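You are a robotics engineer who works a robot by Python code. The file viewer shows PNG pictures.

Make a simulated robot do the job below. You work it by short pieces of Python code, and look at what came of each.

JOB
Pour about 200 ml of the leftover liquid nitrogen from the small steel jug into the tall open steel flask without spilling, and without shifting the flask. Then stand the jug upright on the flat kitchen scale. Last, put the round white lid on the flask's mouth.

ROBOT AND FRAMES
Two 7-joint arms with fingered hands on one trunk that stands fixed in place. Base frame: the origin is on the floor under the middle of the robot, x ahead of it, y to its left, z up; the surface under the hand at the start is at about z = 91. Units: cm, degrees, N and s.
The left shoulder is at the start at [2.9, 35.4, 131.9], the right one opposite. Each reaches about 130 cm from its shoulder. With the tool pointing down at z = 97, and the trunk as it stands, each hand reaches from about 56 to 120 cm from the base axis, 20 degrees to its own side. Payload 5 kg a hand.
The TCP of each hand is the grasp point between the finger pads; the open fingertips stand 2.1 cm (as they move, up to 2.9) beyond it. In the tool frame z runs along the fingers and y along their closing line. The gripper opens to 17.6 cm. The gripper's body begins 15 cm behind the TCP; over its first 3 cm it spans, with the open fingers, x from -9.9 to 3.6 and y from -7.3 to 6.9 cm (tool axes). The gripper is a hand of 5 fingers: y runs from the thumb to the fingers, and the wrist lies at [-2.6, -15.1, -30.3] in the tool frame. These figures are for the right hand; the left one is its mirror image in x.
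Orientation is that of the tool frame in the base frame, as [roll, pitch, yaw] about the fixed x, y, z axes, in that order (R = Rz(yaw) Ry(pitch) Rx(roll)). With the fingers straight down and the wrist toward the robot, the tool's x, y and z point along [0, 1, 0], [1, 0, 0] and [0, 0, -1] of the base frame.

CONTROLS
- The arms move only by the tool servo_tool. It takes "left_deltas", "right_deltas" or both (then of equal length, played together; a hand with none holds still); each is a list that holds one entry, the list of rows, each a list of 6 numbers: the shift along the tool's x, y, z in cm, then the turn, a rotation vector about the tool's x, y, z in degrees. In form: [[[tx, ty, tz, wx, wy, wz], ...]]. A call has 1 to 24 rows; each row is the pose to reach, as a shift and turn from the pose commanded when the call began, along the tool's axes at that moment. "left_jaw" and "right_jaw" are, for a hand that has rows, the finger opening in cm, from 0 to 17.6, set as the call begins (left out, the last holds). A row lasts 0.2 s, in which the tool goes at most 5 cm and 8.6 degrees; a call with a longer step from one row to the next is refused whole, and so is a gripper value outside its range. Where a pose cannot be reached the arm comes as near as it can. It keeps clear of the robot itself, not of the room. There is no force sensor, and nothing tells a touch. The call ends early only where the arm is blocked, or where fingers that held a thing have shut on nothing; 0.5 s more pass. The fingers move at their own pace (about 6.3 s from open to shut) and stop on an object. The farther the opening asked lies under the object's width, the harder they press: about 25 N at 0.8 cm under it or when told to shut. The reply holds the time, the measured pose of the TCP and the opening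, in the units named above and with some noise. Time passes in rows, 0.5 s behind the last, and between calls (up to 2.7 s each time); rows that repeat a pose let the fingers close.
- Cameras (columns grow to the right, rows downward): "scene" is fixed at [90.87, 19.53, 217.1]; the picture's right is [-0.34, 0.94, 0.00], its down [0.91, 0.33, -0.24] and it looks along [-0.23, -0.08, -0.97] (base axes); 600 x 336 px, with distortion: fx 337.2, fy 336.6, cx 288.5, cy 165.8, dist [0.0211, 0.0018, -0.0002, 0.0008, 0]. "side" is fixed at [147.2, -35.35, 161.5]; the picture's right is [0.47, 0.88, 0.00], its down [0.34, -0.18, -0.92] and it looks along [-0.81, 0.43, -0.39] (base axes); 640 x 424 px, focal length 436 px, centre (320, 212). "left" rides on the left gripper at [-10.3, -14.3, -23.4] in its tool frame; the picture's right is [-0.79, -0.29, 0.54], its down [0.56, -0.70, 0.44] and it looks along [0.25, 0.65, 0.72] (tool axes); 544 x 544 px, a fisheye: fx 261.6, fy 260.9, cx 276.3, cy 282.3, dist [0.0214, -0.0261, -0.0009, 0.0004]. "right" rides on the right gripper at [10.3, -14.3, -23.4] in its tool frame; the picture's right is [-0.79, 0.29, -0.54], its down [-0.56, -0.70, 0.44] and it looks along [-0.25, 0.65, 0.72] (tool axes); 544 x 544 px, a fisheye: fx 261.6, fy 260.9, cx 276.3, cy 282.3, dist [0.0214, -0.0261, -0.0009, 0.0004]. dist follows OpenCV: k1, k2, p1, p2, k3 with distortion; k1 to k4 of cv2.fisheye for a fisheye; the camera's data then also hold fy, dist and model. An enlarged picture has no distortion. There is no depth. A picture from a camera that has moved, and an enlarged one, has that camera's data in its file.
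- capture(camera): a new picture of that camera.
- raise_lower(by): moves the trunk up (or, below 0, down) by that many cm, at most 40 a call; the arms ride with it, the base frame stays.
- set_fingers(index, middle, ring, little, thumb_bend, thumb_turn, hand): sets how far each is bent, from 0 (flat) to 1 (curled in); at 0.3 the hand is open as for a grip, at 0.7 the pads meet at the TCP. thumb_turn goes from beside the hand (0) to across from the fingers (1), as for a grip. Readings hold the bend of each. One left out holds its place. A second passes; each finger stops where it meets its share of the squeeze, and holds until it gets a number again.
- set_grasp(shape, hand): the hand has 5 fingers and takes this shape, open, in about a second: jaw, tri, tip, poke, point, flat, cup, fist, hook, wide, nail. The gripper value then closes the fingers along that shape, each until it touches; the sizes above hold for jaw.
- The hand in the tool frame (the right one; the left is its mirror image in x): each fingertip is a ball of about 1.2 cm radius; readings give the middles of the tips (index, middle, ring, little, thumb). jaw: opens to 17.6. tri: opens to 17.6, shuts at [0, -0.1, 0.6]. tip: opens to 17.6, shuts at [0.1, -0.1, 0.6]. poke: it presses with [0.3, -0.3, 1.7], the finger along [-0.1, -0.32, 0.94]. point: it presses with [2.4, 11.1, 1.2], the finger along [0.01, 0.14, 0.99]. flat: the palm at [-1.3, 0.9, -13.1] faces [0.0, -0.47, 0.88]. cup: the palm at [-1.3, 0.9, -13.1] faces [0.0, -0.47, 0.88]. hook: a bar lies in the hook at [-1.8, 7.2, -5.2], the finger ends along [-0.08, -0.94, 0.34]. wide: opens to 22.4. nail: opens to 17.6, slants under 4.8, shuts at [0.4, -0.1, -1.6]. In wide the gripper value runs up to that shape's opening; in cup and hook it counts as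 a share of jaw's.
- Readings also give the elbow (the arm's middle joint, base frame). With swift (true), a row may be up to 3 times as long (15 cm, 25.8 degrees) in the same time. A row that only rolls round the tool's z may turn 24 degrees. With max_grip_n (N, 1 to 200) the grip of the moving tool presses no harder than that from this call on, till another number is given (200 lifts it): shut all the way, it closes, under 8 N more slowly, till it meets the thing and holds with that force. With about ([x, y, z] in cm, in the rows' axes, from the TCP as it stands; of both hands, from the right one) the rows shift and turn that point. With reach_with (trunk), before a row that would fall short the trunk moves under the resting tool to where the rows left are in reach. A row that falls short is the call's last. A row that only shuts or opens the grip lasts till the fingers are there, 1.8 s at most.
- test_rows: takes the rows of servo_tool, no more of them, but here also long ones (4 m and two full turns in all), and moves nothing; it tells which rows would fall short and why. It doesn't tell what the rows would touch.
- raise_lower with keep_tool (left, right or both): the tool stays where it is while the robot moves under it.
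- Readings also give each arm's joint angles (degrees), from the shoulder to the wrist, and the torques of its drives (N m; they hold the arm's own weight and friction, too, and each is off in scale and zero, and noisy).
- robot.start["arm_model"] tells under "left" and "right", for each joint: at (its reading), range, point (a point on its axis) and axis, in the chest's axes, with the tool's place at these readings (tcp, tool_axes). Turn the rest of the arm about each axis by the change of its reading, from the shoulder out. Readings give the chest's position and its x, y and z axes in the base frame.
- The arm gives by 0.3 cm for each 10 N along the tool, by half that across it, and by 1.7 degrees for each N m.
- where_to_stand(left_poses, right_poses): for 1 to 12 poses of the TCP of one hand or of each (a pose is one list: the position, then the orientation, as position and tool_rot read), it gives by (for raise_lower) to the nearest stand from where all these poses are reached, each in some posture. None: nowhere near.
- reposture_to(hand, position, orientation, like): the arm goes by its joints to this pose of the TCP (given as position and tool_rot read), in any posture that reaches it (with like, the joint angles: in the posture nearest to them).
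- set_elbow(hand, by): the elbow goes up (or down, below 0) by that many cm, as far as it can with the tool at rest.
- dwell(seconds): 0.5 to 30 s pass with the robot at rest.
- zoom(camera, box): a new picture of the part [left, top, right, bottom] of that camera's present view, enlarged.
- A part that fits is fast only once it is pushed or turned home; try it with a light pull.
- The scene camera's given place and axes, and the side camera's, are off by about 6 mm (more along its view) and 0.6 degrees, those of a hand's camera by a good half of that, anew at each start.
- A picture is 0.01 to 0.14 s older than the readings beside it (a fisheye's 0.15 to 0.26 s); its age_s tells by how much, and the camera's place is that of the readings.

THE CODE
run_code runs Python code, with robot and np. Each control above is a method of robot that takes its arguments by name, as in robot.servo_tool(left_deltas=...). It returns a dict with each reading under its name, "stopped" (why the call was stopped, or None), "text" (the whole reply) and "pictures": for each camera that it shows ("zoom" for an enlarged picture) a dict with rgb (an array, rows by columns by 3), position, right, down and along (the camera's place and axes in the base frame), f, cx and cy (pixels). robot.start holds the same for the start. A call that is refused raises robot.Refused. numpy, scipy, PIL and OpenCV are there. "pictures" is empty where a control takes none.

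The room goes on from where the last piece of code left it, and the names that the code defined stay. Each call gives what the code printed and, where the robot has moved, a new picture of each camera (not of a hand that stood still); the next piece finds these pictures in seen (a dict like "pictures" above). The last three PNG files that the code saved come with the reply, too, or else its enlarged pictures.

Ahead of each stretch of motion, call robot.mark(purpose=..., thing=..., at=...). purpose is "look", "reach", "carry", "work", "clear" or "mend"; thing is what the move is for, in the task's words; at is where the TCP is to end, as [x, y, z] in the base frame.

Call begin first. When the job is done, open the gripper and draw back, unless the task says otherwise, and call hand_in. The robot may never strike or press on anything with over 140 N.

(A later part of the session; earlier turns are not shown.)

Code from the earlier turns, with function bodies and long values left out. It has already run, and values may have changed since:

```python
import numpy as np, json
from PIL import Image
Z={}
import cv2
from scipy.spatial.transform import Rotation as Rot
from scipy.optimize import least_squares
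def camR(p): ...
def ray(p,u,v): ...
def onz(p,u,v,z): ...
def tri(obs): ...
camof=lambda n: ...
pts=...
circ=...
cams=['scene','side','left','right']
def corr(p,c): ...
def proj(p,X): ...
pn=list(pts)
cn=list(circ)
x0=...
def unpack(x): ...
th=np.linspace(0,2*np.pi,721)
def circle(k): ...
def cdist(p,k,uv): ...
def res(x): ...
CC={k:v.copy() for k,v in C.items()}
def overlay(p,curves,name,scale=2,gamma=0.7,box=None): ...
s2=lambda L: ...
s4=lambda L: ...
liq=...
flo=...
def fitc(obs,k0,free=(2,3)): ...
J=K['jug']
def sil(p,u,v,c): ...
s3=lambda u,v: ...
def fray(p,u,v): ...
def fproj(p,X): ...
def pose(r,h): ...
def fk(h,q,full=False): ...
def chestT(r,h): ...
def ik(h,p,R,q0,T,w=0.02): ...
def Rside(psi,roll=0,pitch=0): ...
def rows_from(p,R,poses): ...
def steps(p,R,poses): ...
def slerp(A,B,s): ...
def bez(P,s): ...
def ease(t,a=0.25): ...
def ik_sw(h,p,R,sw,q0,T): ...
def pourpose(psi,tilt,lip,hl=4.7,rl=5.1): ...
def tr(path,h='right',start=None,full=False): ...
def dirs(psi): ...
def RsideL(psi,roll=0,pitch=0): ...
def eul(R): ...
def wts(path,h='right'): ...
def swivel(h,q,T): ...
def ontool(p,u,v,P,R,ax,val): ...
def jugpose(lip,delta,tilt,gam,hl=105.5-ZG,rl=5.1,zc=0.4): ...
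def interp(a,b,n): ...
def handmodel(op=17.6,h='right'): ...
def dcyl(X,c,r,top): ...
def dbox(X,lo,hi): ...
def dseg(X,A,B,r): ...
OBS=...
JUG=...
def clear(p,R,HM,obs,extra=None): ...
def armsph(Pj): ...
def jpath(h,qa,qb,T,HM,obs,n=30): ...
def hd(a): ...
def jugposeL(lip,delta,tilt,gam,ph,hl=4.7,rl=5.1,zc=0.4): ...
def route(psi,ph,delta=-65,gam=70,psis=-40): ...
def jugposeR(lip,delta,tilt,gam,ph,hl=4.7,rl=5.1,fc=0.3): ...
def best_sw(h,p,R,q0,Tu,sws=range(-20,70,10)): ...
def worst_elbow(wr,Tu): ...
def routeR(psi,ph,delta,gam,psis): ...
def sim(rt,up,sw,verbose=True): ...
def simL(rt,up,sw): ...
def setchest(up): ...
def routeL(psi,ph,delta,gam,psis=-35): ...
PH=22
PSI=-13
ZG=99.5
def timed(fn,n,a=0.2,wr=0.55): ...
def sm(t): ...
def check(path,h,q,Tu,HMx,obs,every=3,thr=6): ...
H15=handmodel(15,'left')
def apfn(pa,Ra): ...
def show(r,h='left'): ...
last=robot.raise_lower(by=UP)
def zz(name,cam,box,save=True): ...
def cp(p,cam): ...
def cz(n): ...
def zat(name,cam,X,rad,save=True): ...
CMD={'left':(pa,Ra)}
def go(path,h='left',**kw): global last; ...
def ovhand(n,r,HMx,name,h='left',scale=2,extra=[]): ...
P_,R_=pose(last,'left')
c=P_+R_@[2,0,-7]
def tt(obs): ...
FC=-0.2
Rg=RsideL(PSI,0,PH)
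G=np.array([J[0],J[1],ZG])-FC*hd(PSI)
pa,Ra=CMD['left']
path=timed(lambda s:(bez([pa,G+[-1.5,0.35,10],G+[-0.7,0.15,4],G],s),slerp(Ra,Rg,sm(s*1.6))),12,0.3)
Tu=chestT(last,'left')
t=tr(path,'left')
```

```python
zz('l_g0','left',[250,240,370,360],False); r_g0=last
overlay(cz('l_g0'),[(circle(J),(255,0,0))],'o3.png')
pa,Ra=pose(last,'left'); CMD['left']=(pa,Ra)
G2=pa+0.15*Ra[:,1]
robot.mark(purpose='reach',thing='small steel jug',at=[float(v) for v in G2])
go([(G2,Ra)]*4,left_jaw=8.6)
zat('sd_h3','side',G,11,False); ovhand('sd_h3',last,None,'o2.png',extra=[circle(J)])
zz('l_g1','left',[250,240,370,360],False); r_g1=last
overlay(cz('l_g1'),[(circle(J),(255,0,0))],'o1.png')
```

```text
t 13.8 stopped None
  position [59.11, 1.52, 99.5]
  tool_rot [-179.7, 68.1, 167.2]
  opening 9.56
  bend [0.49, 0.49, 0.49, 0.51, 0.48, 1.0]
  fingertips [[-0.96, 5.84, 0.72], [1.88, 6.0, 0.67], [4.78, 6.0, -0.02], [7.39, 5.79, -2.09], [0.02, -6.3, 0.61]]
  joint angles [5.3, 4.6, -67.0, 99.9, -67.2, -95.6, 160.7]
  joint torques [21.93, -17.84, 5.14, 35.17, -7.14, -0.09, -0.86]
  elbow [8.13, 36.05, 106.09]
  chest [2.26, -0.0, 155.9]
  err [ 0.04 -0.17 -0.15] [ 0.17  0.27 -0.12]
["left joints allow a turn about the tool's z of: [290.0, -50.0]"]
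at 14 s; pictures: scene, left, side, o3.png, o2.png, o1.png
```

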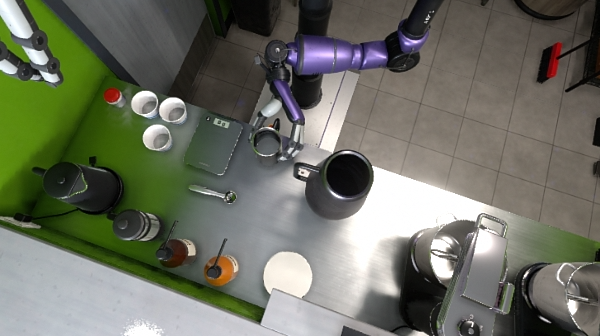

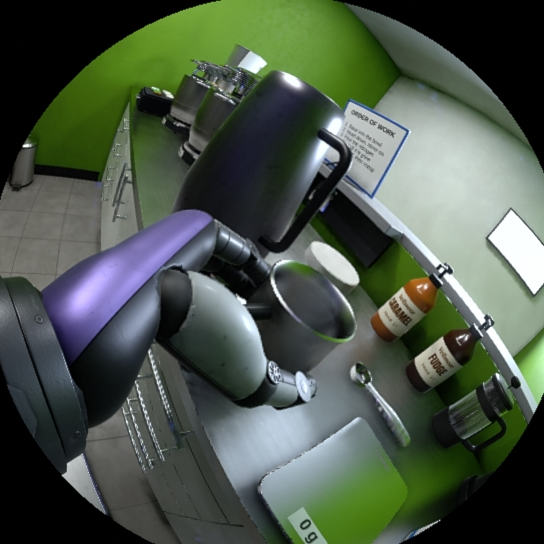

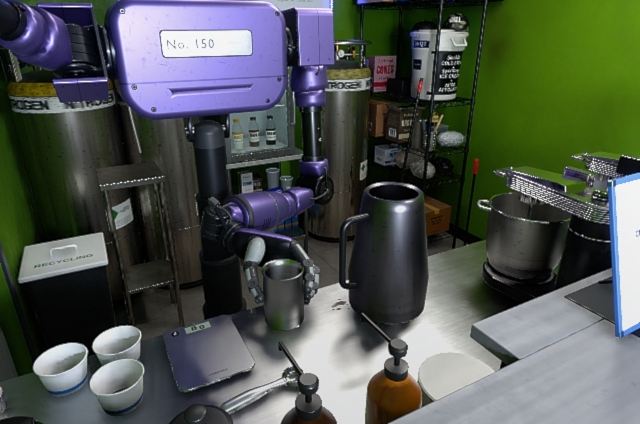

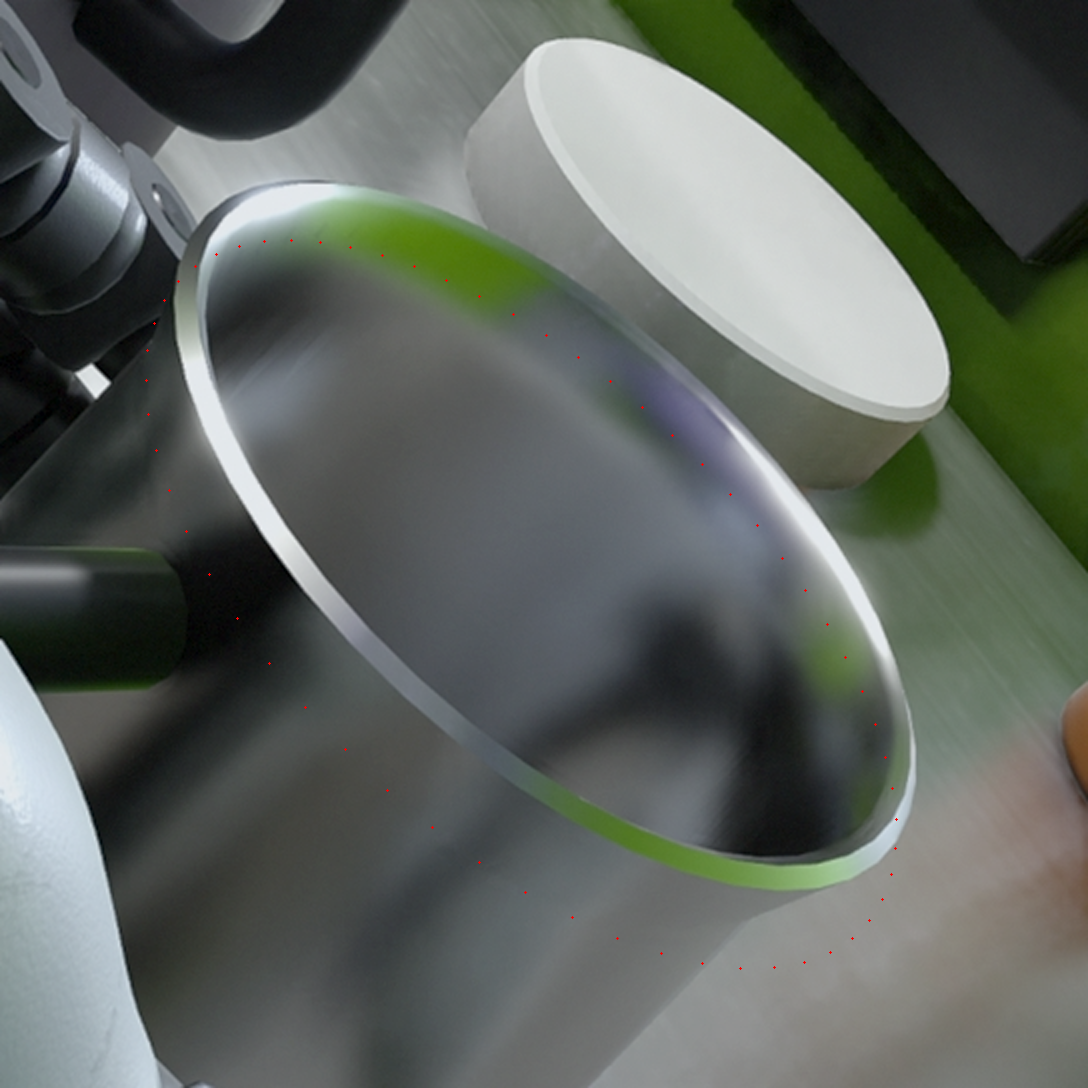

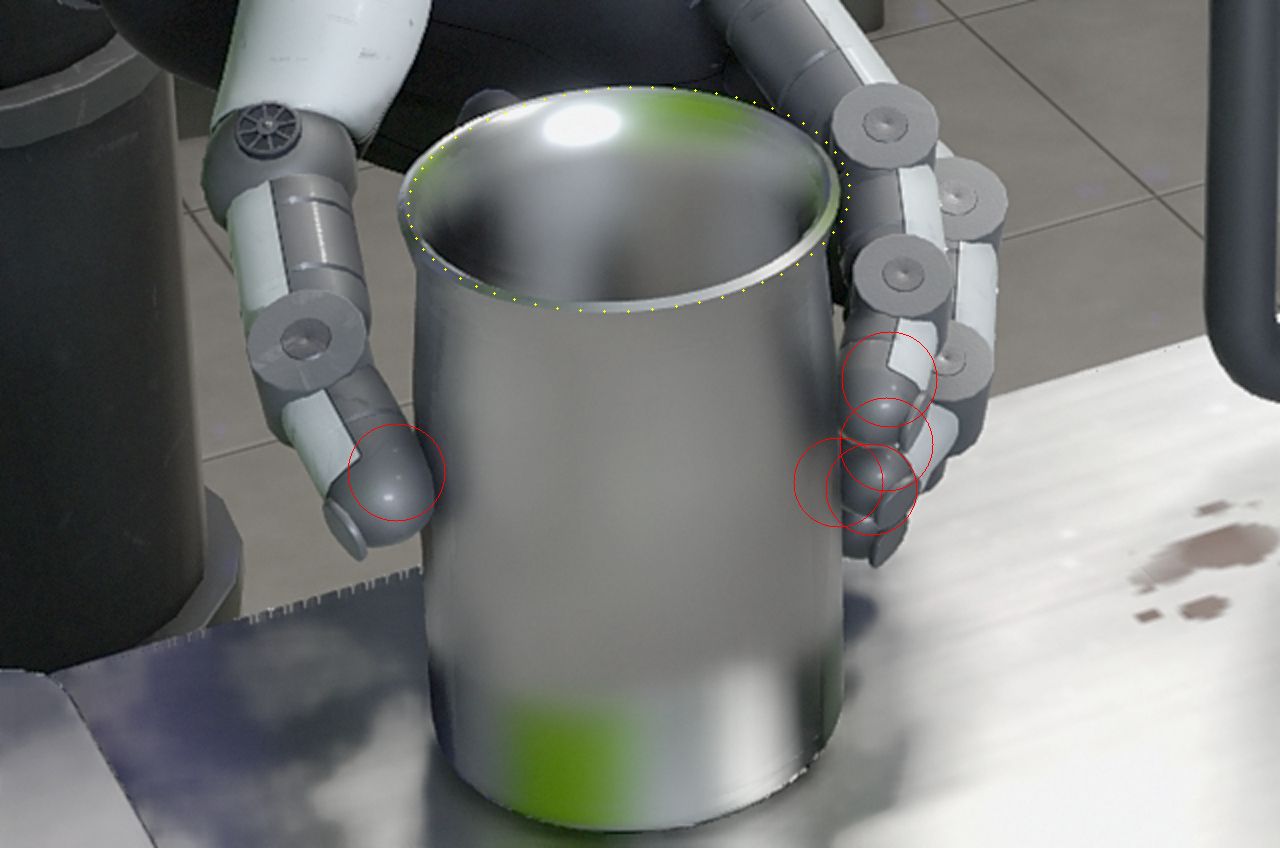

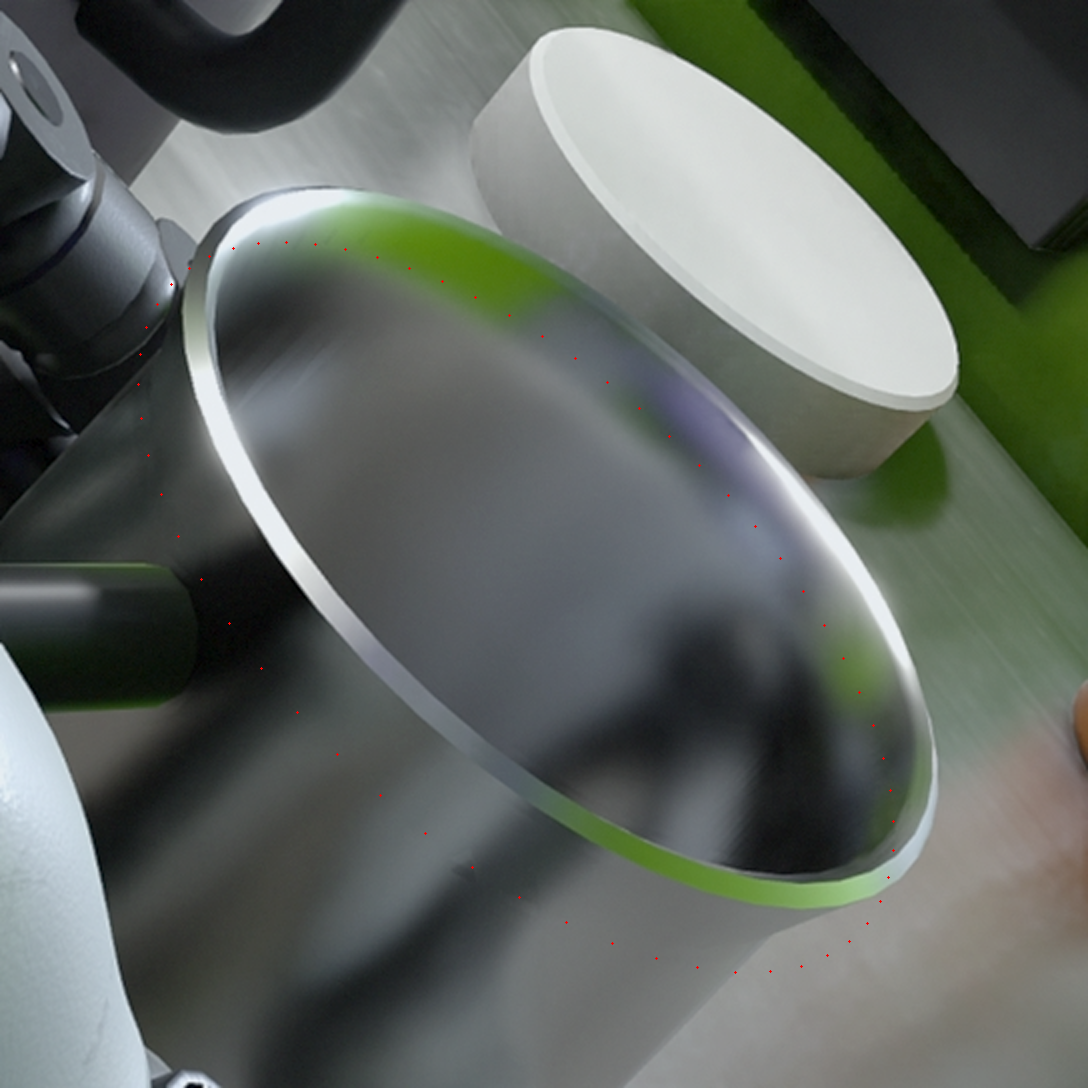

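```python
circ['jug']['l_g0']=s2([(175,300),(190,390),(230,480),(290,575),(370,675),(460,750),(560,815),(660,863),(780,890),(860,877),(905,820),(915,760),(895,670),(840,560),(750,435),(660,345),(560,272),(440,210),(320,180),(240,193),(195,235)])
circ['lid']['l_g0']=s2([(523,80),(537,140),(580,210),(650,290),(740,360),(830,407),(900,422),(940,408),(951,370),(925,295),(860,205),(780,133),(680,70),(580,38),(540,47)])
circ['fin']['l_fl2']=[(78,195),(92,145),(135,108),(190,100),(260,110),(330,148),(385,213),(400,275),(383,335),(345,370),(290,382),(220,372),(140,325),(92,255)]
circ['fin']['r_fl2']=[(124,285),(150,240),(220,198),(330,180),(410,189),(465,222),(479,262),(455,315),(380,355),(270,369),(185,355),(138,322)]
pts['sm'].append(('l_fl2',486,226)); pts['sa'].append(('l_fl2',516,222)); pts['sb'].append(('l_fl2',498,308))
shots=['l_g0','l_fl2','r_fl2']
def cam2(n,C,E):
    cam=camof(n); p=Z[n]; c=C[cam]
    if cam in('left','right'): Rc=camR(p); c=np.r_[Rc@c[:3],Rc@c[3:]]
    if n in E: c=c+E[n]
    return corr(p,c)
def res2(x):
    C,P,K=unpack(x); E={n:x[len(x0)+6*i:len(x0)+6*i+6] for i,n in enumerate(shots)}; r=[]
    for c in cams:
        s=0.4 if c in('scene','side') else 0.22
        r+=list(C[c]/s)
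    for n in shots: r+=list(E[n][:3]/0.08)+list(E[n][3:]/0.12)
    for k in pn:
        for n,u,v in pts[k]: r+=list((proj(cam2(n,C,E),P[k])[0]-[u,v])/1.0)
    for k in cn:
        for n,uv in circ[k].items(): r+=list(cdist(cam2(n,C,E),K[k],np.array(uv,float))/(3.0 if n in shots else 1.5))
    return np.array(r)
s=least_squares(res2,np.r_[x0,np.zeros(18)]); C2,P2,K2=unpack(s.x)
print(s.cost,len(s.fun)); print(C2);print(P2);print(K2); print(s.x[len(x0):])
```

```text
74.68268401452407 276
{'scene': array([-0.61,  0.42,  0.12,  0.46, -0.16, -0.35]), 'side': array([-0.22,  0.27,  0.08, -0.09,  0.08, -0.21]), 'left': array([-0.08, -0.1 , -0.3 , -0.27, -0.17, -0.12]), 'right': array([-0.38, -0.24,  0.11, -0.18,  0.08, -0.13])}
{'sm': array([61.54, 16.32, 90.97]), 'sa': array([61.2 , 14.85, 91.04]), 'sb': array([57.8 , 18.86, 91.02]), 'dTL': array([ 55.07, -16.97,  92.79]), 'dTR': array([ 55.13, -22.94,  92.91]), 'dBR': array([ 52.75, -22.98,  92.92]), 'dBL': array([ 52.75, -16.97,  92.9 ]), 'T': array([ 53.97, -25.44,  93.04]), 'shelf': array([102.25,  20.09, 112.14])}
{'jug': array([ 58.72,   1.73, 106.01,   5.26]), 'lid': array([99.03, 23.55, 94.09,  8.57]), 'fin': array([ 65.03,  29.63, 123.59,   6.2 ])}
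[-0.01 -0.04 -0.03 -0.08  0.1   0.02  0.   -0.01  0.03  0.1   0.05 -0.04 -0.03 -0.   -0.01 -0.02  0.09  0.05]
at 14 s; pictures: none, as the robot has not moved
```

```python
CC['scene']=C2['scene'].copy(); CC['side']=C2['side'].copy(); HC={'left':C2['left'].copy(),'right':C2['right'].copy()}
J=K2['jug'].copy(); F=K2['fin'].copy(); LID=K2['lid'].copy(); Fc=np.array([F[0],F[1],124.4])
sh=np.array([-0.1,0.35,0.5])
for k in ('counter','fhandle','cups','scale','bottles','ledge','mixer','sign'):
    OBS[k]=(lambda f:(lambda X:f(X-sh)))(OBS[k])
OBS['flask']=lambda X:dcyl(X,F,np.interp(X[:,2],[100.5,123.5],[10.7,7.5]),124.4)
print('liq',fitc(liq,[J[0],J[1],96,4.9]),fitc(liq,[J[0],J[1],96,4.9],(0,1,2,3)))
print('floor',fitc(flo,[J[0],J[1],92,4.9]))
# jug in tool frame
Pg,Rgm=pose(r_g1,'left')
rim1=s2([(183,310),(198,400),(238,492),(300,590),(382,690),(473,766),(575,832),(677,881),(800,908),(880,895),(926,838),(937,775),(916,683),(860,570),(768,445),(675,352),(573,279),(450,217),(328,186),(247,200),(202,243)])
k1=fitc({'l_g1':rim1},J,(0,1)); print(k1)
JT={'c':Rgm.T@(k1[0][:3]-Pg),'u':Rgm.T@np.array([0,0,1.])}; print(JT)
# volume model: depth below rim -> inner radius
prof_h=np.array([-15,-5.4,-3.9,-2.4,-1.7,-1.1,0.1]); prof_r=np.array([4.88,4.88,4.79,4.67,4.63,4.69,5.02])
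def vol(tilt,level,floor):
    hs=np.linspace(floor,0.1,600); r=np.interp(hs,prof_h,prof_r); t=np.radians(max(tilt,1e-3))
    x0=np.clip((hs*np.cos(t)-level)/np.sin(t)/r,-1,1); return float(np.trapezoid(r*r*(np.arccos(x0)-x0*np.sqrt(1-x0*x0)),hs))
def crest(tilt,lip_only=False):
    t=np.radians(tilt); z=prof_h*np.cos(t)-prof_r*np.sin(t); return z[-1] if lip_only else z[2:].max()
for floor in (-14.6,-13.7,-12.85):
    print('floor',floor,'V0',round(vol(0,-10.27,floor)),{t:(round(vol(t,crest(t),floor)),round(vol(t,crest(t,True),floor))) for t in (60,65,68,70,72,75,78,80,82,84,86,88,90,93)})
```

```text
liq (array([58.72,  1.73, 95.63,  4.81]), 1.35) (array([58.65,  1.76, 95.69,  4.78]), 0.84)
floor (array([58.72,  1.73, 93.07,  4.7 ]), 1.42)
(array([ 59.07,   1.68, 106.01,   5.26]), 3.51)
{'c': array([-6.01,  0.13, -2.5 ]), 'u': array([-0.93, -0.  , -0.37])}
floor -14.6 V0 324 {60: (452, 452), 65: (344, 344), 68: (284, 284), 70: (245, 245), 72: (208, 208), 75: (158, 157), 78: (117, 110), 80: (92, 82), 82: (69, 57), 84: (48, 35), 86: (31, 17), 88: (17, 4), 90: (6, 0), 93: (1, 0)}
floor -13.7 V0 256 {60: (392, 392), 65: (297, 297), 68: (243, 243), 70: (210, 210), 72: (178, 178), 75: (134, 134), 78: (100, 94), 80: (79, 70), 82: (59, 48), 84: (41, 30), 86: (27, 14), 88: (15, 3), 90: (6, 0), 93: (1, 0)}
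floor -12.85 V0 193 {60: (339, 339), 65: (255, 255), 68: (208, 208), 70: (179, 179), 72: (152, 152), 75: (114, 114), 78: (85, 79), 80: (67, 59), 82: (50, 41), 84: (35, 25), 86: (23, 12), 88: (13, 3), 90: (5, 0), 93: (1, 0)}
at 14 s; pictures: none, as the robot has not moved
```

```python
def jugframe():
    u=JT['u']; f=np.array([0,0,1.]); f=f-u*(u@f); f/=np.linalg.norm(f); return np.c_[f,np.cross(u,f),u]   # jug axes in tool frame
def toolfromjug(c,psi,delta,tilt):
    Rj=Rot.from_rotvec(np.cross([0,0,1],hd(delta))*np.radians(tilt)).as_matrix()@Rot.from_euler('z',psi,degrees=True).as_matrix()
    R=Rj@jugframe().T; return np.array(c,float)-R@JT['c'],R
def lipoff(delta,tilt,r=5.1): t=np.radians(tilt); return r*(np.cos(t)*hd(delta)-np.array([0,0,np.sin(t)]))
def pourP(lip,psi,delta,tilt): return toolfromjug(np.array(lip)-lipoff(delta,tilt),psi,delta,tilt)
def jugspheres():
    Mj=jugframe(); L=[[5.0*np.cos(a),5.0*np.sin(a),h,0.28] for a in np.radians(np.arange(0,360,12)) for h in np.linspace(-14.8,0,16)]
    L+=[[-10*np.cos(np.radians(11)),-10*np.sin(np.radians(11)),h,0.8] for h in (-3.3,-6,-8.5,-11)]
    L=np.array(L); return np.c_[L[:,:3]@Mj.T+JT['c'],L[:,3]]
HJ=np.r_[handmodel(9.6,'left'),jugspheres()]
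def carryfn(c0,psi0,lipend,psi1,delta,t1):
    c1=np.array(lipend)-lipoff(delta,t1)
    def fn(s):
        c=bez([c0,c0+[0,-3,26],[61,-2,146],[66,14,149],c1+[1,-3,8],c1],s)
        k=sm((s-0.22)/0.85)/sm(0.78/0.85)
        return toolfromjug(c,psi0-6*np.sin(np.pi*min(1,s/0.7))+(psi1-psi0)*k**1.5,delta,t1*k)
    return fn
pa,Ra=pose(last,'left'); c0=pa+Ra@JT['c']; Tu=chestT(last,'left'); q0=np.array(last['left_joint angles'])
for DEL,PS in ((-56,14),(-56,4),(-60,20)):
    lip=Fc-2.5*hd(DEL)
    fn=carryfn(c0,-12.8,lip+[0,0,8],PS,DEL,55)
    path=timed(fn,36,0.25)
    pp=[pourP(lip+[0,0,dz],PS,DEL,t) for t,dz in ((62,6.3),(68,5.4),(75,4.8),(82,4.4),(95,4))]
    print(DEL,PS,[x.max() for x in steps(pa,Ra,path)])
    q=check(path,'left',q0,Tu,HJ,{k:v for k,v in OBS.items() if k!='counter'},every=4)
    for p_ in pp: q=check([p_],'left',q,Tu,HJ,OBS,every=1)
    print(tr(path[3::4]+pp+path[::-1][::4],'left'))
```

```text
-56 14 [np.float64(3.1167797611323644), np.float64(4.077152756618432)]
3 [ 59.1   1.2 102.3] [  6.   4. -67. 103. -67. -97. 157.] 0.0 [ 10.  36. 106.] [ 27.  -7. 111.]
7 [ 59.3   0.4 110.5] [  8.   3. -67. 112. -67. -99. 148.] 0.0 [ 11.  35. 106.] [ 27.  -6. 119.]
11 [ 60.1   0.6 122.7] [  12.    0.  -66.  123.  -65. -103.  132.] 0.0 [ 15.  32. 107.] [ 28.  -5. 132.]
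15 [ 61.3   5.5 133.2] [  19.   -3.  -60.  132.  -63. -112.  111.] 0.0 [ 22.  29. 109.] [ 30.  -1. 144.]
19 [ 61.8  13.9 137.8] [  22.   -7.  -52.  134.  -72. -115.   87.] 0.0 [ 24.  26. 111.] [ 32.   2. 149.]
23 [ 61.5  22.7 138.8] [  23.   -5.  -49.  134.  -81. -115.   74.] 0.0 [ 25.  28. 111.] [ 35.   4. 149.]
27 [ 60.6  31.7 137.6] [  21.    5.  -48.  134.  -85. -114.   68.] 0.0 [ 24.  37. 110.] [ 37.   8. 144.]
31 [ 59.5  37.1 134.6] [  17.   13.  -47.  133.  -87. -112.   70.] 0.0 [ 20.  44. 109.] [ 38.  11. 137.]
35 [ 59.1  38.5 132.7] [  15.   15.  -48.  132.  -88. -112.   72.] 0.0 [ 18.  46. 109.] [ 38.  12. 134.]
clearance {'flask': (1.7, 35), 'fhandle': (5.4, 0)}
0 [ 59.1  38.4 132. ] [  15.   17.  -49.  130.  -89. -111.   68.] 0.0 [ 18.  47. 109.] [ 38.  12. 132.]
clearance {'flask': (0.7, 0)}
0 [ 59.2  38.3 131.9] [  15.   18.  -50.  130.  -90. -110.   64.] 0.0 [ 18.  48. 110.] [ 38.  12. 131.]
clearance {'flask': (0.6, 0)}
0 [ 59.4  38.  132.3] [  15.   18.  -51.  129.  -91. -108.   58.] 0.0 [ 18.  48. 110.] [ 38.  12. 130.]
clearance {'flask': (1.0, 0)}
0 [ 59.7  37.6 132.8] [  16.   19.  -52.  128.  -92. -107.   53.] 0.0 [ 19.  49. 110.] [ 38.  12. 130.]
clearance {'flask': (1.4, 0)}
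0 [ 60.3  36.7 133.9] [  17.   20.  -54.  127.  -92. -103.   42.] 0.0 [ 20.  50. 111.] [ 38.  12. 129.]
clearance {'flask': (2.3, 0)}
every row is in reach
-56 4 [np.float64(3.0545273352715756), np.float64(3.804111379842953)]
3 [ 59.1   1.2 102.2] [  6.   4. -67. 103. -67. -97. 158.] 0.0 [ 10.  36. 106.] [ 27.  -7. 111.]
7 [ 59.3   0.4 110.3] [  7.   3. -67. 111. -67. -99. 148.] 0.0 [ 11.  35. 106.] [ 27.  -7. 119.]
11 [ 60.    0.5 122.3] [  12.    1.  -66.  122.  -65. -103.  133.] 0.0 [ 15.  33. 107.] [ 28.  -5. 131.]
15 [ 61.2   5.  132.8] [  19.   -3.  -60.  132.  -63. -111.  112.] 0.0 [ 21.  30. 109.] [ 29.  -1. 143.]
19 [ 61.8  13.4 137.6] [  22.   -7.  -52.  136.  -69. -115.   88.] 0.0 [ 24.  27. 111.] [ 32.   3. 150.]
23 [ 61.5  22.4 138.8] [  23.   -5.  -48.  137.  -76. -115.   72.] 0.0 [ 25.  29. 111.] [ 34.   6. 150.]
27 [ 60.6  31.5 137.6] [  21.    4.  -45.  139.  -78. -114.   63.] 0.0 [ 24.  36. 110.] [ 35.  11. 147.]
31 [ 59.5  37.1 134.6] [  17.   12.  -44.  139.  -79. -112.   63.] 0.0 [ 20.  43. 109.] [ 36.  14. 142.]
35 [ 59.1  38.5 132.7] [  15.   15.  -45.  139.  -79. -111.   66.] 0.0 [ 18.  46. 109.] [ 36.  15. 139.]
clearance {'flask': (1.9, 35), 'fhandle': (5.4, 0)}
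0 [ 59.1  38.4 132. ] [  15.   16.  -46.  137.  -80. -111.   61.] 0.0 [ 19.  46. 109.] [ 36.  14. 137.]
clearance {'flask': (1.0, 0)}
0 [ 59.2  38.2 131.9] [  16.   16.  -47.  135.  -81. -110.   56.] 0.0 [ 19.  47. 110.] [ 36.  14. 137.]
clearance {'flask': (1.0, 0)}
0 [ 59.4  38.  132.3] [  17.   17.  -49.  134.  -83. -110.   50.] 0.0 [ 20.  47. 110.] [ 37.  13. 136.]
clearance {'flask': (1.3, 0)}
0 [ 59.6  37.6 132.8] [  18.   17.  -50.  133.  -84. -109.   44.] 0.0 [ 21.  47. 110.] [ 37.  12. 135.]
clearance {'flask': (1.8, 0)}
0 [ 60.2  36.7 133.9] [  20.   17.  -52.  131.  -85. -107.   33.] 0.0 [ 22.  47. 111.] [ 38.  11. 135.]
clearance {'flask': (2.9, 0)}
every row is in reach
-60 20 [np.float64(3.172845771823869), np.float64(4.253480984721283)]
3 [ 59.1   1.2 102.3] [  6.   4. -67. 103. -67. -97. 157.] 0.0 [ 10.  36. 106.] [ 27.  -7. 111.]
7 [ 59.3   0.4 110.7] [  8.   3. -67. 112. -67. -99. 147.] 0.0 [ 11.  35. 106.] [ 27.  -6. 120.]
11 [ 60.1   0.6 123.2] [  12.    0.  -65.  123.  -65. -103.  132.] 0.0 [ 16.  32. 107.] [ 28.  -5. 132.]
15 [ 61.4   5.9 133.6] [  20.   -3.  -60.  132.  -64. -112.  110.] 0.0 [ 22.  29. 110.] [ 30.  -1. 144.]
19 [ 62.   14.5 137.9] [  22.   -6.  -53.  134.  -73. -115.   88.] 0.0 [ 24.  27. 111.] [ 33.   1. 148.]
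23 [ 61.9  23.2 138.8] [  23.   -2.  -51.  132.  -83. -115.   77.] 0.0 [ 25.  31. 111.] [ 36.   3. 147.]
27 [ 61.1  32.1 137.5] [  21.    8.  -50.  131.  -88. -113.   74.] 0.0 [ 24.  39. 110.] [ 38.   7. 140.]
31 [ 60.1  37.5 134.6] [  17.   16.  -50.  129.  -92. -112.   78.] 0.0 [ 20.  47. 110.] [ 39.  11. 133.]
35 [ 59.7  38.9 132.7] [  16.   19.  -51.  127.  -93. -112.   80.] 0.0 [ 19.  49. 110.] [ 39.  12. 130.]
clearance {'flask': (1.6, 35), 'fhandle': (5.4, 0)}
0 [ 59.8  38.8 132. ] [  15.   20.  -52.  126.  -94. -111.   77.] 0.0 [ 18.  50. 110.] [ 39.  12. 128.]
clearance {'flask': (0.5, 0)}
0 [ 59.9  38.7 131.9] [  15.   22.  -53.  125.  -95. -109.   73.] 0.0 [ 18.  51. 111.] [ 39.  13. 126.]
clearance {'flask': (0.1, 0)}
0 [ 60.   38.4 132.3] [  15.   23.  -54.  125.  -96. -107.   68.] 0.0 [ 18.  52. 111.] [ 39.  13. 125.]
clearance {'flask': (0.2, 0)}
0 [ 60.3  38.  132.8] [  16.   24.  -55.  125.  -97. -105.   63.] 0.0 [ 18.  53. 111.] [ 38.  14. 124.]
clearance {'flask': (0.6, 0)}
0 [ 60.8  37.1 133.9] [  16.   27.  -57.  125.  -97. -101.   53.] 0.0 [ 18.  55. 112.] [ 38.  15. 123.]
clearance {'flask': (1.5, 0)}
every row is in reach
at 14 s; pictures: scene, side
```

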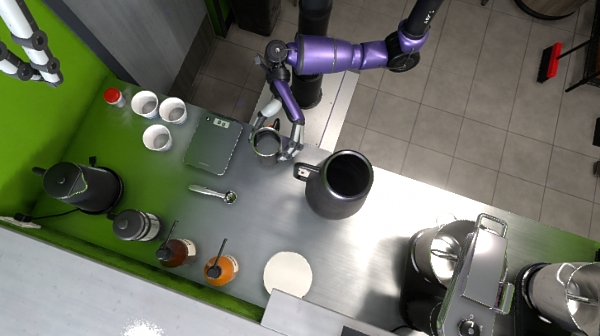

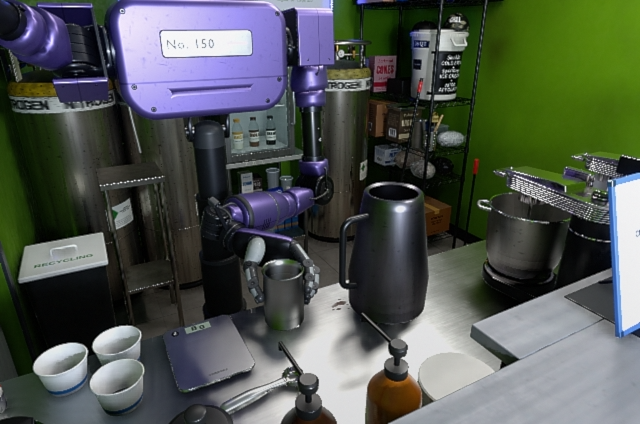

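```python
def handmodel(op=17.6,h='right'):
    a=(17.6-op)/17.6; S_=[]
    def cap(A,B,r,n=4):
        for t in np.linspace(0,1,n): S_.append(list(np.array(A)*(1-t)+np.array(B)*t)+[r])
    for x,xk,dz in [(1.0,1.5,0),(-1.9,-2,0),(-4.8,-5.5,-0.6),(-7.5,-8.5,-3.2)]:
        tip=[x,10-8.8*a,0.9+dz]; dip=[x,9.9-7.6*a,-2+dz]; pip=[(x+xk)/2,(8.7 if x>0 else 11.3)-4.6*a,-6.5+dz*.7+1.2*a]; mcp=[xk,5.3,-13.4]
        cap(tip,dip,1.35,3);cap(dip,pip,1.7,3);cap(pip,mcp,1.8,4);cap(mcp,[xk*0.7-0.8,-8,-20],2.7,7)
    tip=[0,-10.2+8.6*a,0.8]; ip=[0,-10.1+5.0*a,-3.1]; mcp=[0.5,-8.5+1.3*a,-9.0]
    cap(tip,ip,1.45,4);cap(ip,mcp,1.8,5);cap(mcp,[1.5,-5,-16.5],2.3,4)
    cap([-2.6,-9.5,-23],[-2.6,-15.1,-30.3],6.5,3); S_.append([10.3,-14.3,-23.4,3.0])
    S_=np.array(S_)
    if h=='left': S_[:,0]*=-1
    return S_
HJ=np.r_[handmodel(9.6,'left'),jugspheres()]
DEL=-56; PS=6; lip0=Fc-2.5*hd(DEL)
CMD['left']=pose(last,'left'); pa,Ra=CMD['left']
up1=toolfromjug(np.array([60.2,0.3,127.0]),-18,DEL,0)
path=timed(lambda s:(bez([pa,pa+[0,-0.8,10],up1[0]],s),slerp(Ra,up1[1],sm(s))),13,0.35)
check(path,'left',q0,Tu,HJ,OBS,every=0)
robot.mark(purpose='carry',thing='small steel jug',at=[float(v) for v in pourP(lip0+[0,0,8.5],PS,DEL,55)[0]])
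go(path)
zz('l_g2','left',[250,240,370,360],False)
def diffov(n,name):
    im=cv2.resize((255*(Z[n]['rgb']/255.)**0.7).astype(np.uint8),None,fx=2,fy=2,interpolation=cv2.INTER_CUBIC)
    for u,v in rim1: cv2.circle(im,(int(u*2+.5),int(v*2+.5)),3,(255,0,0),-1)
    Image.fromarray(im).save(name)
diffov('l_g2','o1.png')
def jugcurves(r,hs=((0,5.26),(-14.4,5.19))):
    P,R=pose(r,'left'); Mj=jugframe()
    return [P+(JT['c']+np.c_[rr*np.cos(th),rr*np.sin(th),h+0*th]@Mj.T)@R.T for h,rr in hs]
zat('sd_h4','side',pose(last,'left')[0],11,False); ovhand('sd_h4',last,None,'o2.png',extra=jugcurves(last))
```

```text
clearance {'counter': (0.0, 0)}
t 16.8 stopped None
  position [60.28, 0.2, 120.54]
  tool_rot [-179.5, 68.4, 162.6]
  opening 9.2
  bend [0.5, 0.49, 0.49, 0.52, 0.49, 1.0]
  fingertips [[-1.03, 5.75, 0.65], [2.01, 5.93, 0.62], [4.75, 5.84, 0.1], [7.45, 5.69, -2.14], [-0.01, -6.31, 0.5]]
  joint angles [11.7, 1.5, -66.1, 120.7, -64.9, -102.3, 135.4]
  joint torques [31.35, -21.71, 6.76, 34.39, -8.08, 4.94, -0.54]
  elbow [13.19, 33.53, 107.25]
  chest [2.29, 0.03, 155.85]
  err [0.05 0.06 0.05] [-0.16 -0.26  0.09]
["left joints allow a turn about the tool's z of: [260.0, -40.0]"]
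at 17 s; pictures: scene, left, side, o1.png, o2.png
```

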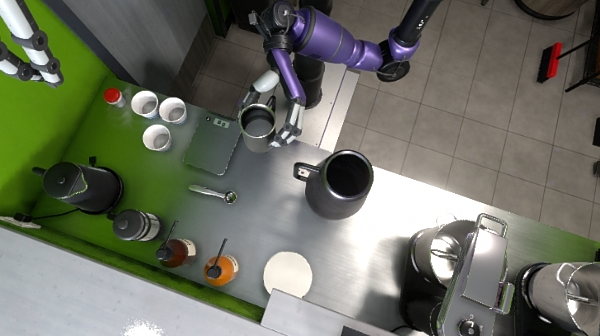

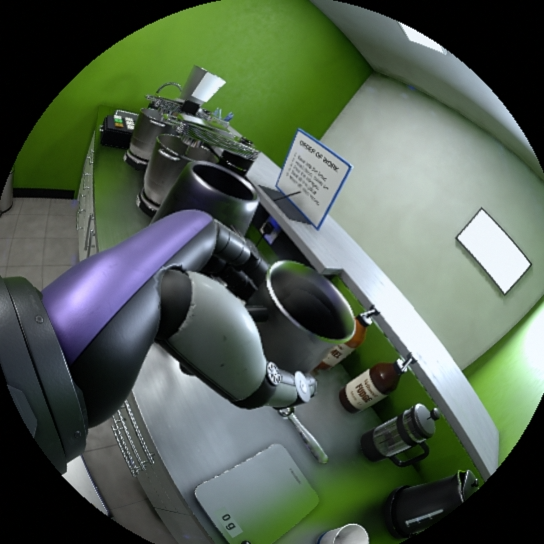

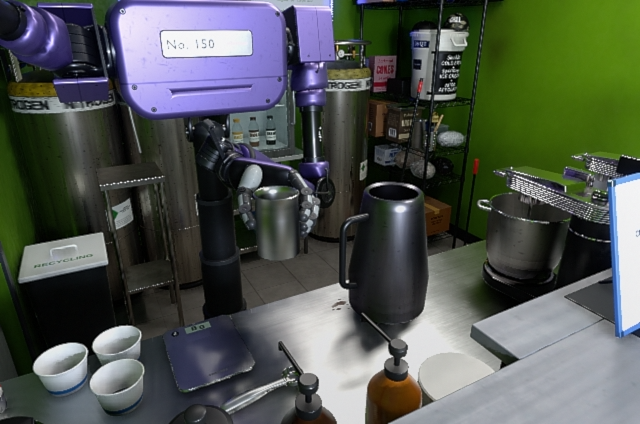

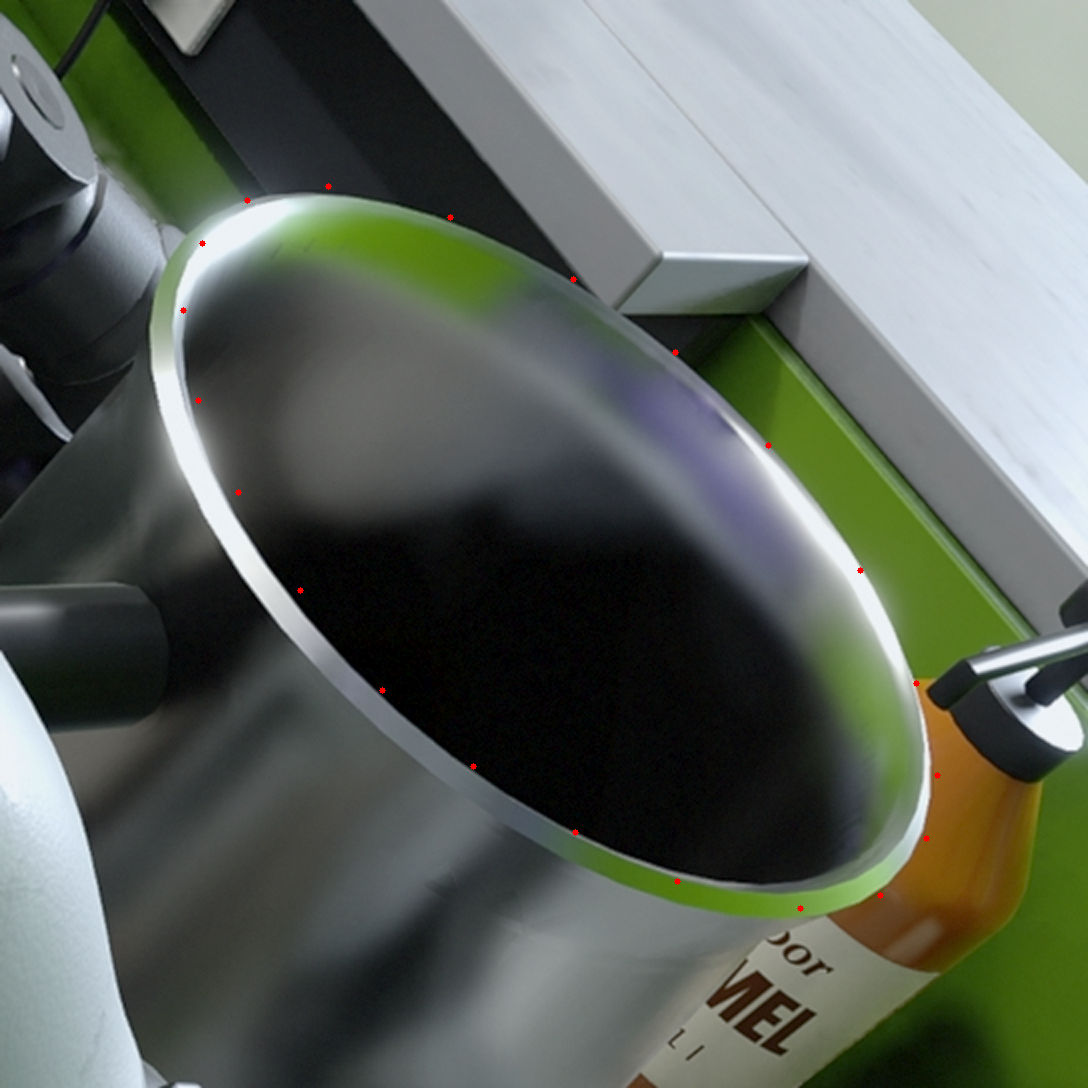

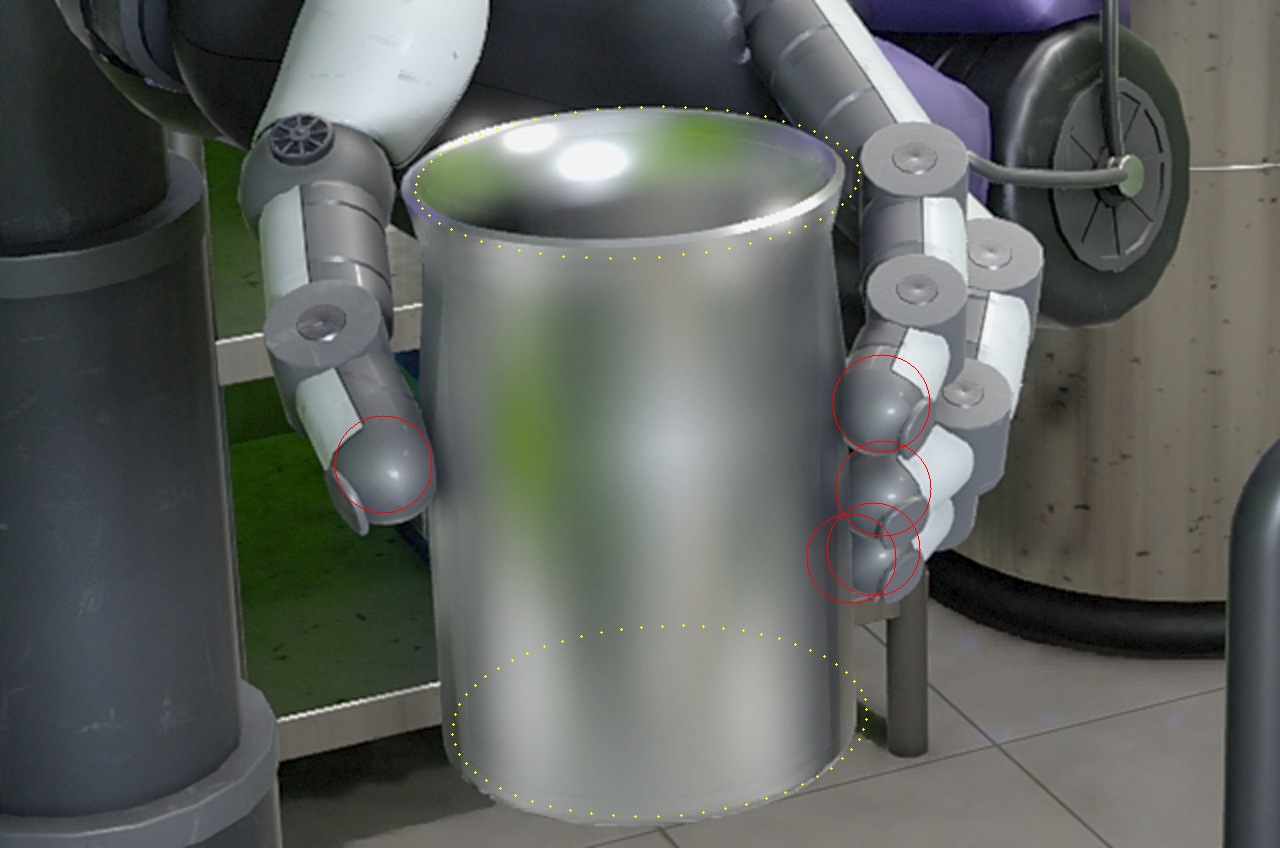

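```python
from scipy.ndimage import map_coordinates, gaussian_filter
def basis(u):
    a=np.cross(u,[0.3,0.9,0.1]); a/=np.linalg.norm(a); return a,np.cross(u,a)
def circ3(c,u,r,h=0,t=th):
    a,b=basis(u); return c+h*u+r*(np.outer(np.cos(t),a)+np.outer(np.sin(t),b))
def pdist(curve,uv):
    out=[]
    for q in uv:
        i=min(np.argmin(((curve-q)**2).sum(1)),len(curve)-2); t=curve[i+1]-curve[i]; t/=np.linalg.norm(t); d=q-curve[i]; out.append(t[0]*d[1]-t[1]*d[0])
    return np.array(out)
oh=np.array([-14.4,-5.4,-3.9,-2.4,-1.7]); orr=np.array([5.17,5.18,5.08,4.97,4.93])
def sides(p,c,u):
    hs=np.linspace(-13.8,-6,40); r=np.interp(hs,oh,orr); v=p['position']-c; v=v-u*(u@v); D=np.linalg.norm(v); v/=D; w=np.cross(u,v); k=r/D
    return [c+np.outer(hs,u)+r[:,None]*(np.outer(k,v)+sg*np.outer(np.sqrt(1-k*k),w)) for sg in (1,-1)]
def edges(p,cur,win,step):
    im=gaussian_filter((p['rgb']/255.)**0.6,(0.7,0.7,0)); H_,W_=im.shape[:2]; out=[]; o=np.arange(-win-1,win+1.01,0.25)
    for i in range(1,len(cur)-1,step):
        q=cur[i]; t=cur[i+1]-cur[i-1]; t/=np.linalg.norm(t); n=np.array([-t[1],t[0]])
        if not(8<q[0]<W_-8 and 8<q[1]<H_-8): continue
        pr=0
        for k in(-1.5,0,1.5):
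            X=q+k*t+np.outer(o,n); pr=pr+np.stack([map_coordinates(im[...,ch],[X[:,1],X[:,0]],order=1) for ch in range(3)],1)/3
        g=np.linalg.norm(pr[4:]-pr[:-4],axis=1); j=np.argmax(g)
        if g[j]>0.025 and 0<j<len(g)-1: out.append(q+n*o[j+2])
    return np.array(out).reshape(-1,2)
def fitjug(r,names,manual={},wins=(4,2.5,2),c0=None,u0=None):
    P,R=pose(r,'left'); c0=P+R@JT['c'] if c0 is None else c0; u0=R@JT['u'] if u0 is None else u0; a,b=basis(u0); cs={n:cz(n) for n in names}
    def un(x): u=u0+x[3]*a*0.01+x[4]*b*0.01; return c0+x[:3],u/np.linalg.norm(u)
    def curves(x,i,n):
        c,u=un(x); off=x[5+2*i:7+2*i]; return [proj(cs[n],X)+off for X in [circ3(c,u,5.26)]+sides(cs[n],c,u)]
    def solve(x,obs):
        def f(x):
            o=[]
            for i,n in enumerate(names):
                ppc=cs[n]['f']/((c0-cs[n]['position'])@cs[n]['along'])
                o.append(x[5+2*i:7+2*i]/(ppc*(0.02 if camof(n)=='left' else 0.15)))
                if n in obs:
                    for cu,uv in zip(curves(x,i,n),obs[n]):
                        if len(uv): o.append(pdist(cu,uv))
            return np.concatenate(o)
        return least_squares(f,x,loss='soft_l1',f_scale=0.7)
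    x=np.zeros(5+2*len(names))
    if manual: x=solve(x,{n:[np.array(v,float)] for n,v in manual.items()}).x
    for w in wins:
        obs={n:[edges(cs[n],cu,w,8 if k==0 else 3) for k,cu in enumerate(curves(x,i,n))] for i,n in enumerate(names)}
        s=solve(x,obs); x=s.x
    c,u=un(x); ims=[]
    for i,n in enumerate(names):
        im=(255*(cs[n]['rgb']/255.)**0.65).astype(np.uint8)
        for k,cu in enumerate(curves(x,i,n)):
            for q in cu[::(12 if k==0 else 4)]:
                if 0<=q[0]<im.shape[1]-1 and 0<=q[1]<im.shape[0]-1: cv2.circle(im,(int(round(q[0])),int(round(q[1]))),1,(255,0,0),-1)
        pad=np.zeros((544,640,3),np.uint8); pad[:im.shape[0],:im.shape[1]]=im; ims.append(pad)
    while len(ims)<4: ims.append(ims[0]*0)
    Image.fromarray(np.r_[np.concatenate(ims[:2],1),np.concatenate(ims[2:4],1)]).save('fit.png')
    out=dict(c=c,u=u,ct=R.T@(c-P),ut=R.T@u,off={n:x[5+2*i:7+2*i] for i,n in enumerate(names)})
    print('rim',c,'tilt %.2f heading %.1f'%(np.degrees(np.arccos(u[2])),np.degrees(np.arctan2(u[1],u[0]))),'| tool c',out['ct'],'u angles',np.degrees(np.arcsin(out['ut'][1:])),'med res %.2f'%np.median(np.abs(s.fun)),out['off'])
    return out
def looks(tag,rad=9.5):
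    P,R=pose(last,'left'); m=P+R@(JT['c']-6.5*JT['u'])
    zz('l_'+tag,'left',[250,240,370,360],False)
    for pre_,cam in (('sd','side'),('sc','scene'),('r','right')): zat(pre_+'_'+tag,cam,m,rad,False)
    return [k+'_'+tag for k in ('l','sd','sc','r')]
nm=looks('a')
fa=fitjug(last,nm,manual={'l_a':s2([(151,335),(163,420),(205,520),(270,620),(350,712),(440,787),(550,855),(660,900),(770,918),(860,903),(915,845),(930,770),(910,675),(858,570),(765,448),(670,355),(570,283),(445,222),(320,194),(225,208),(172,258)])})
```

```text
rim [ 59.59   0.28 127.16] tilt 2.77 heading 169.7 | tool c [-5.9  -0.15 -3.07] u angles [ -0.55 -24.34] med res 0.51 {'l_a': array([-0.1 ,  0.03]), 'sd_a': array([-1.75,  2.35]), 'sc_a': array([0.87, 2.81]), 'r_a': array([-2.02,  1.87])}
at 17 s; pictures: fit.png
```

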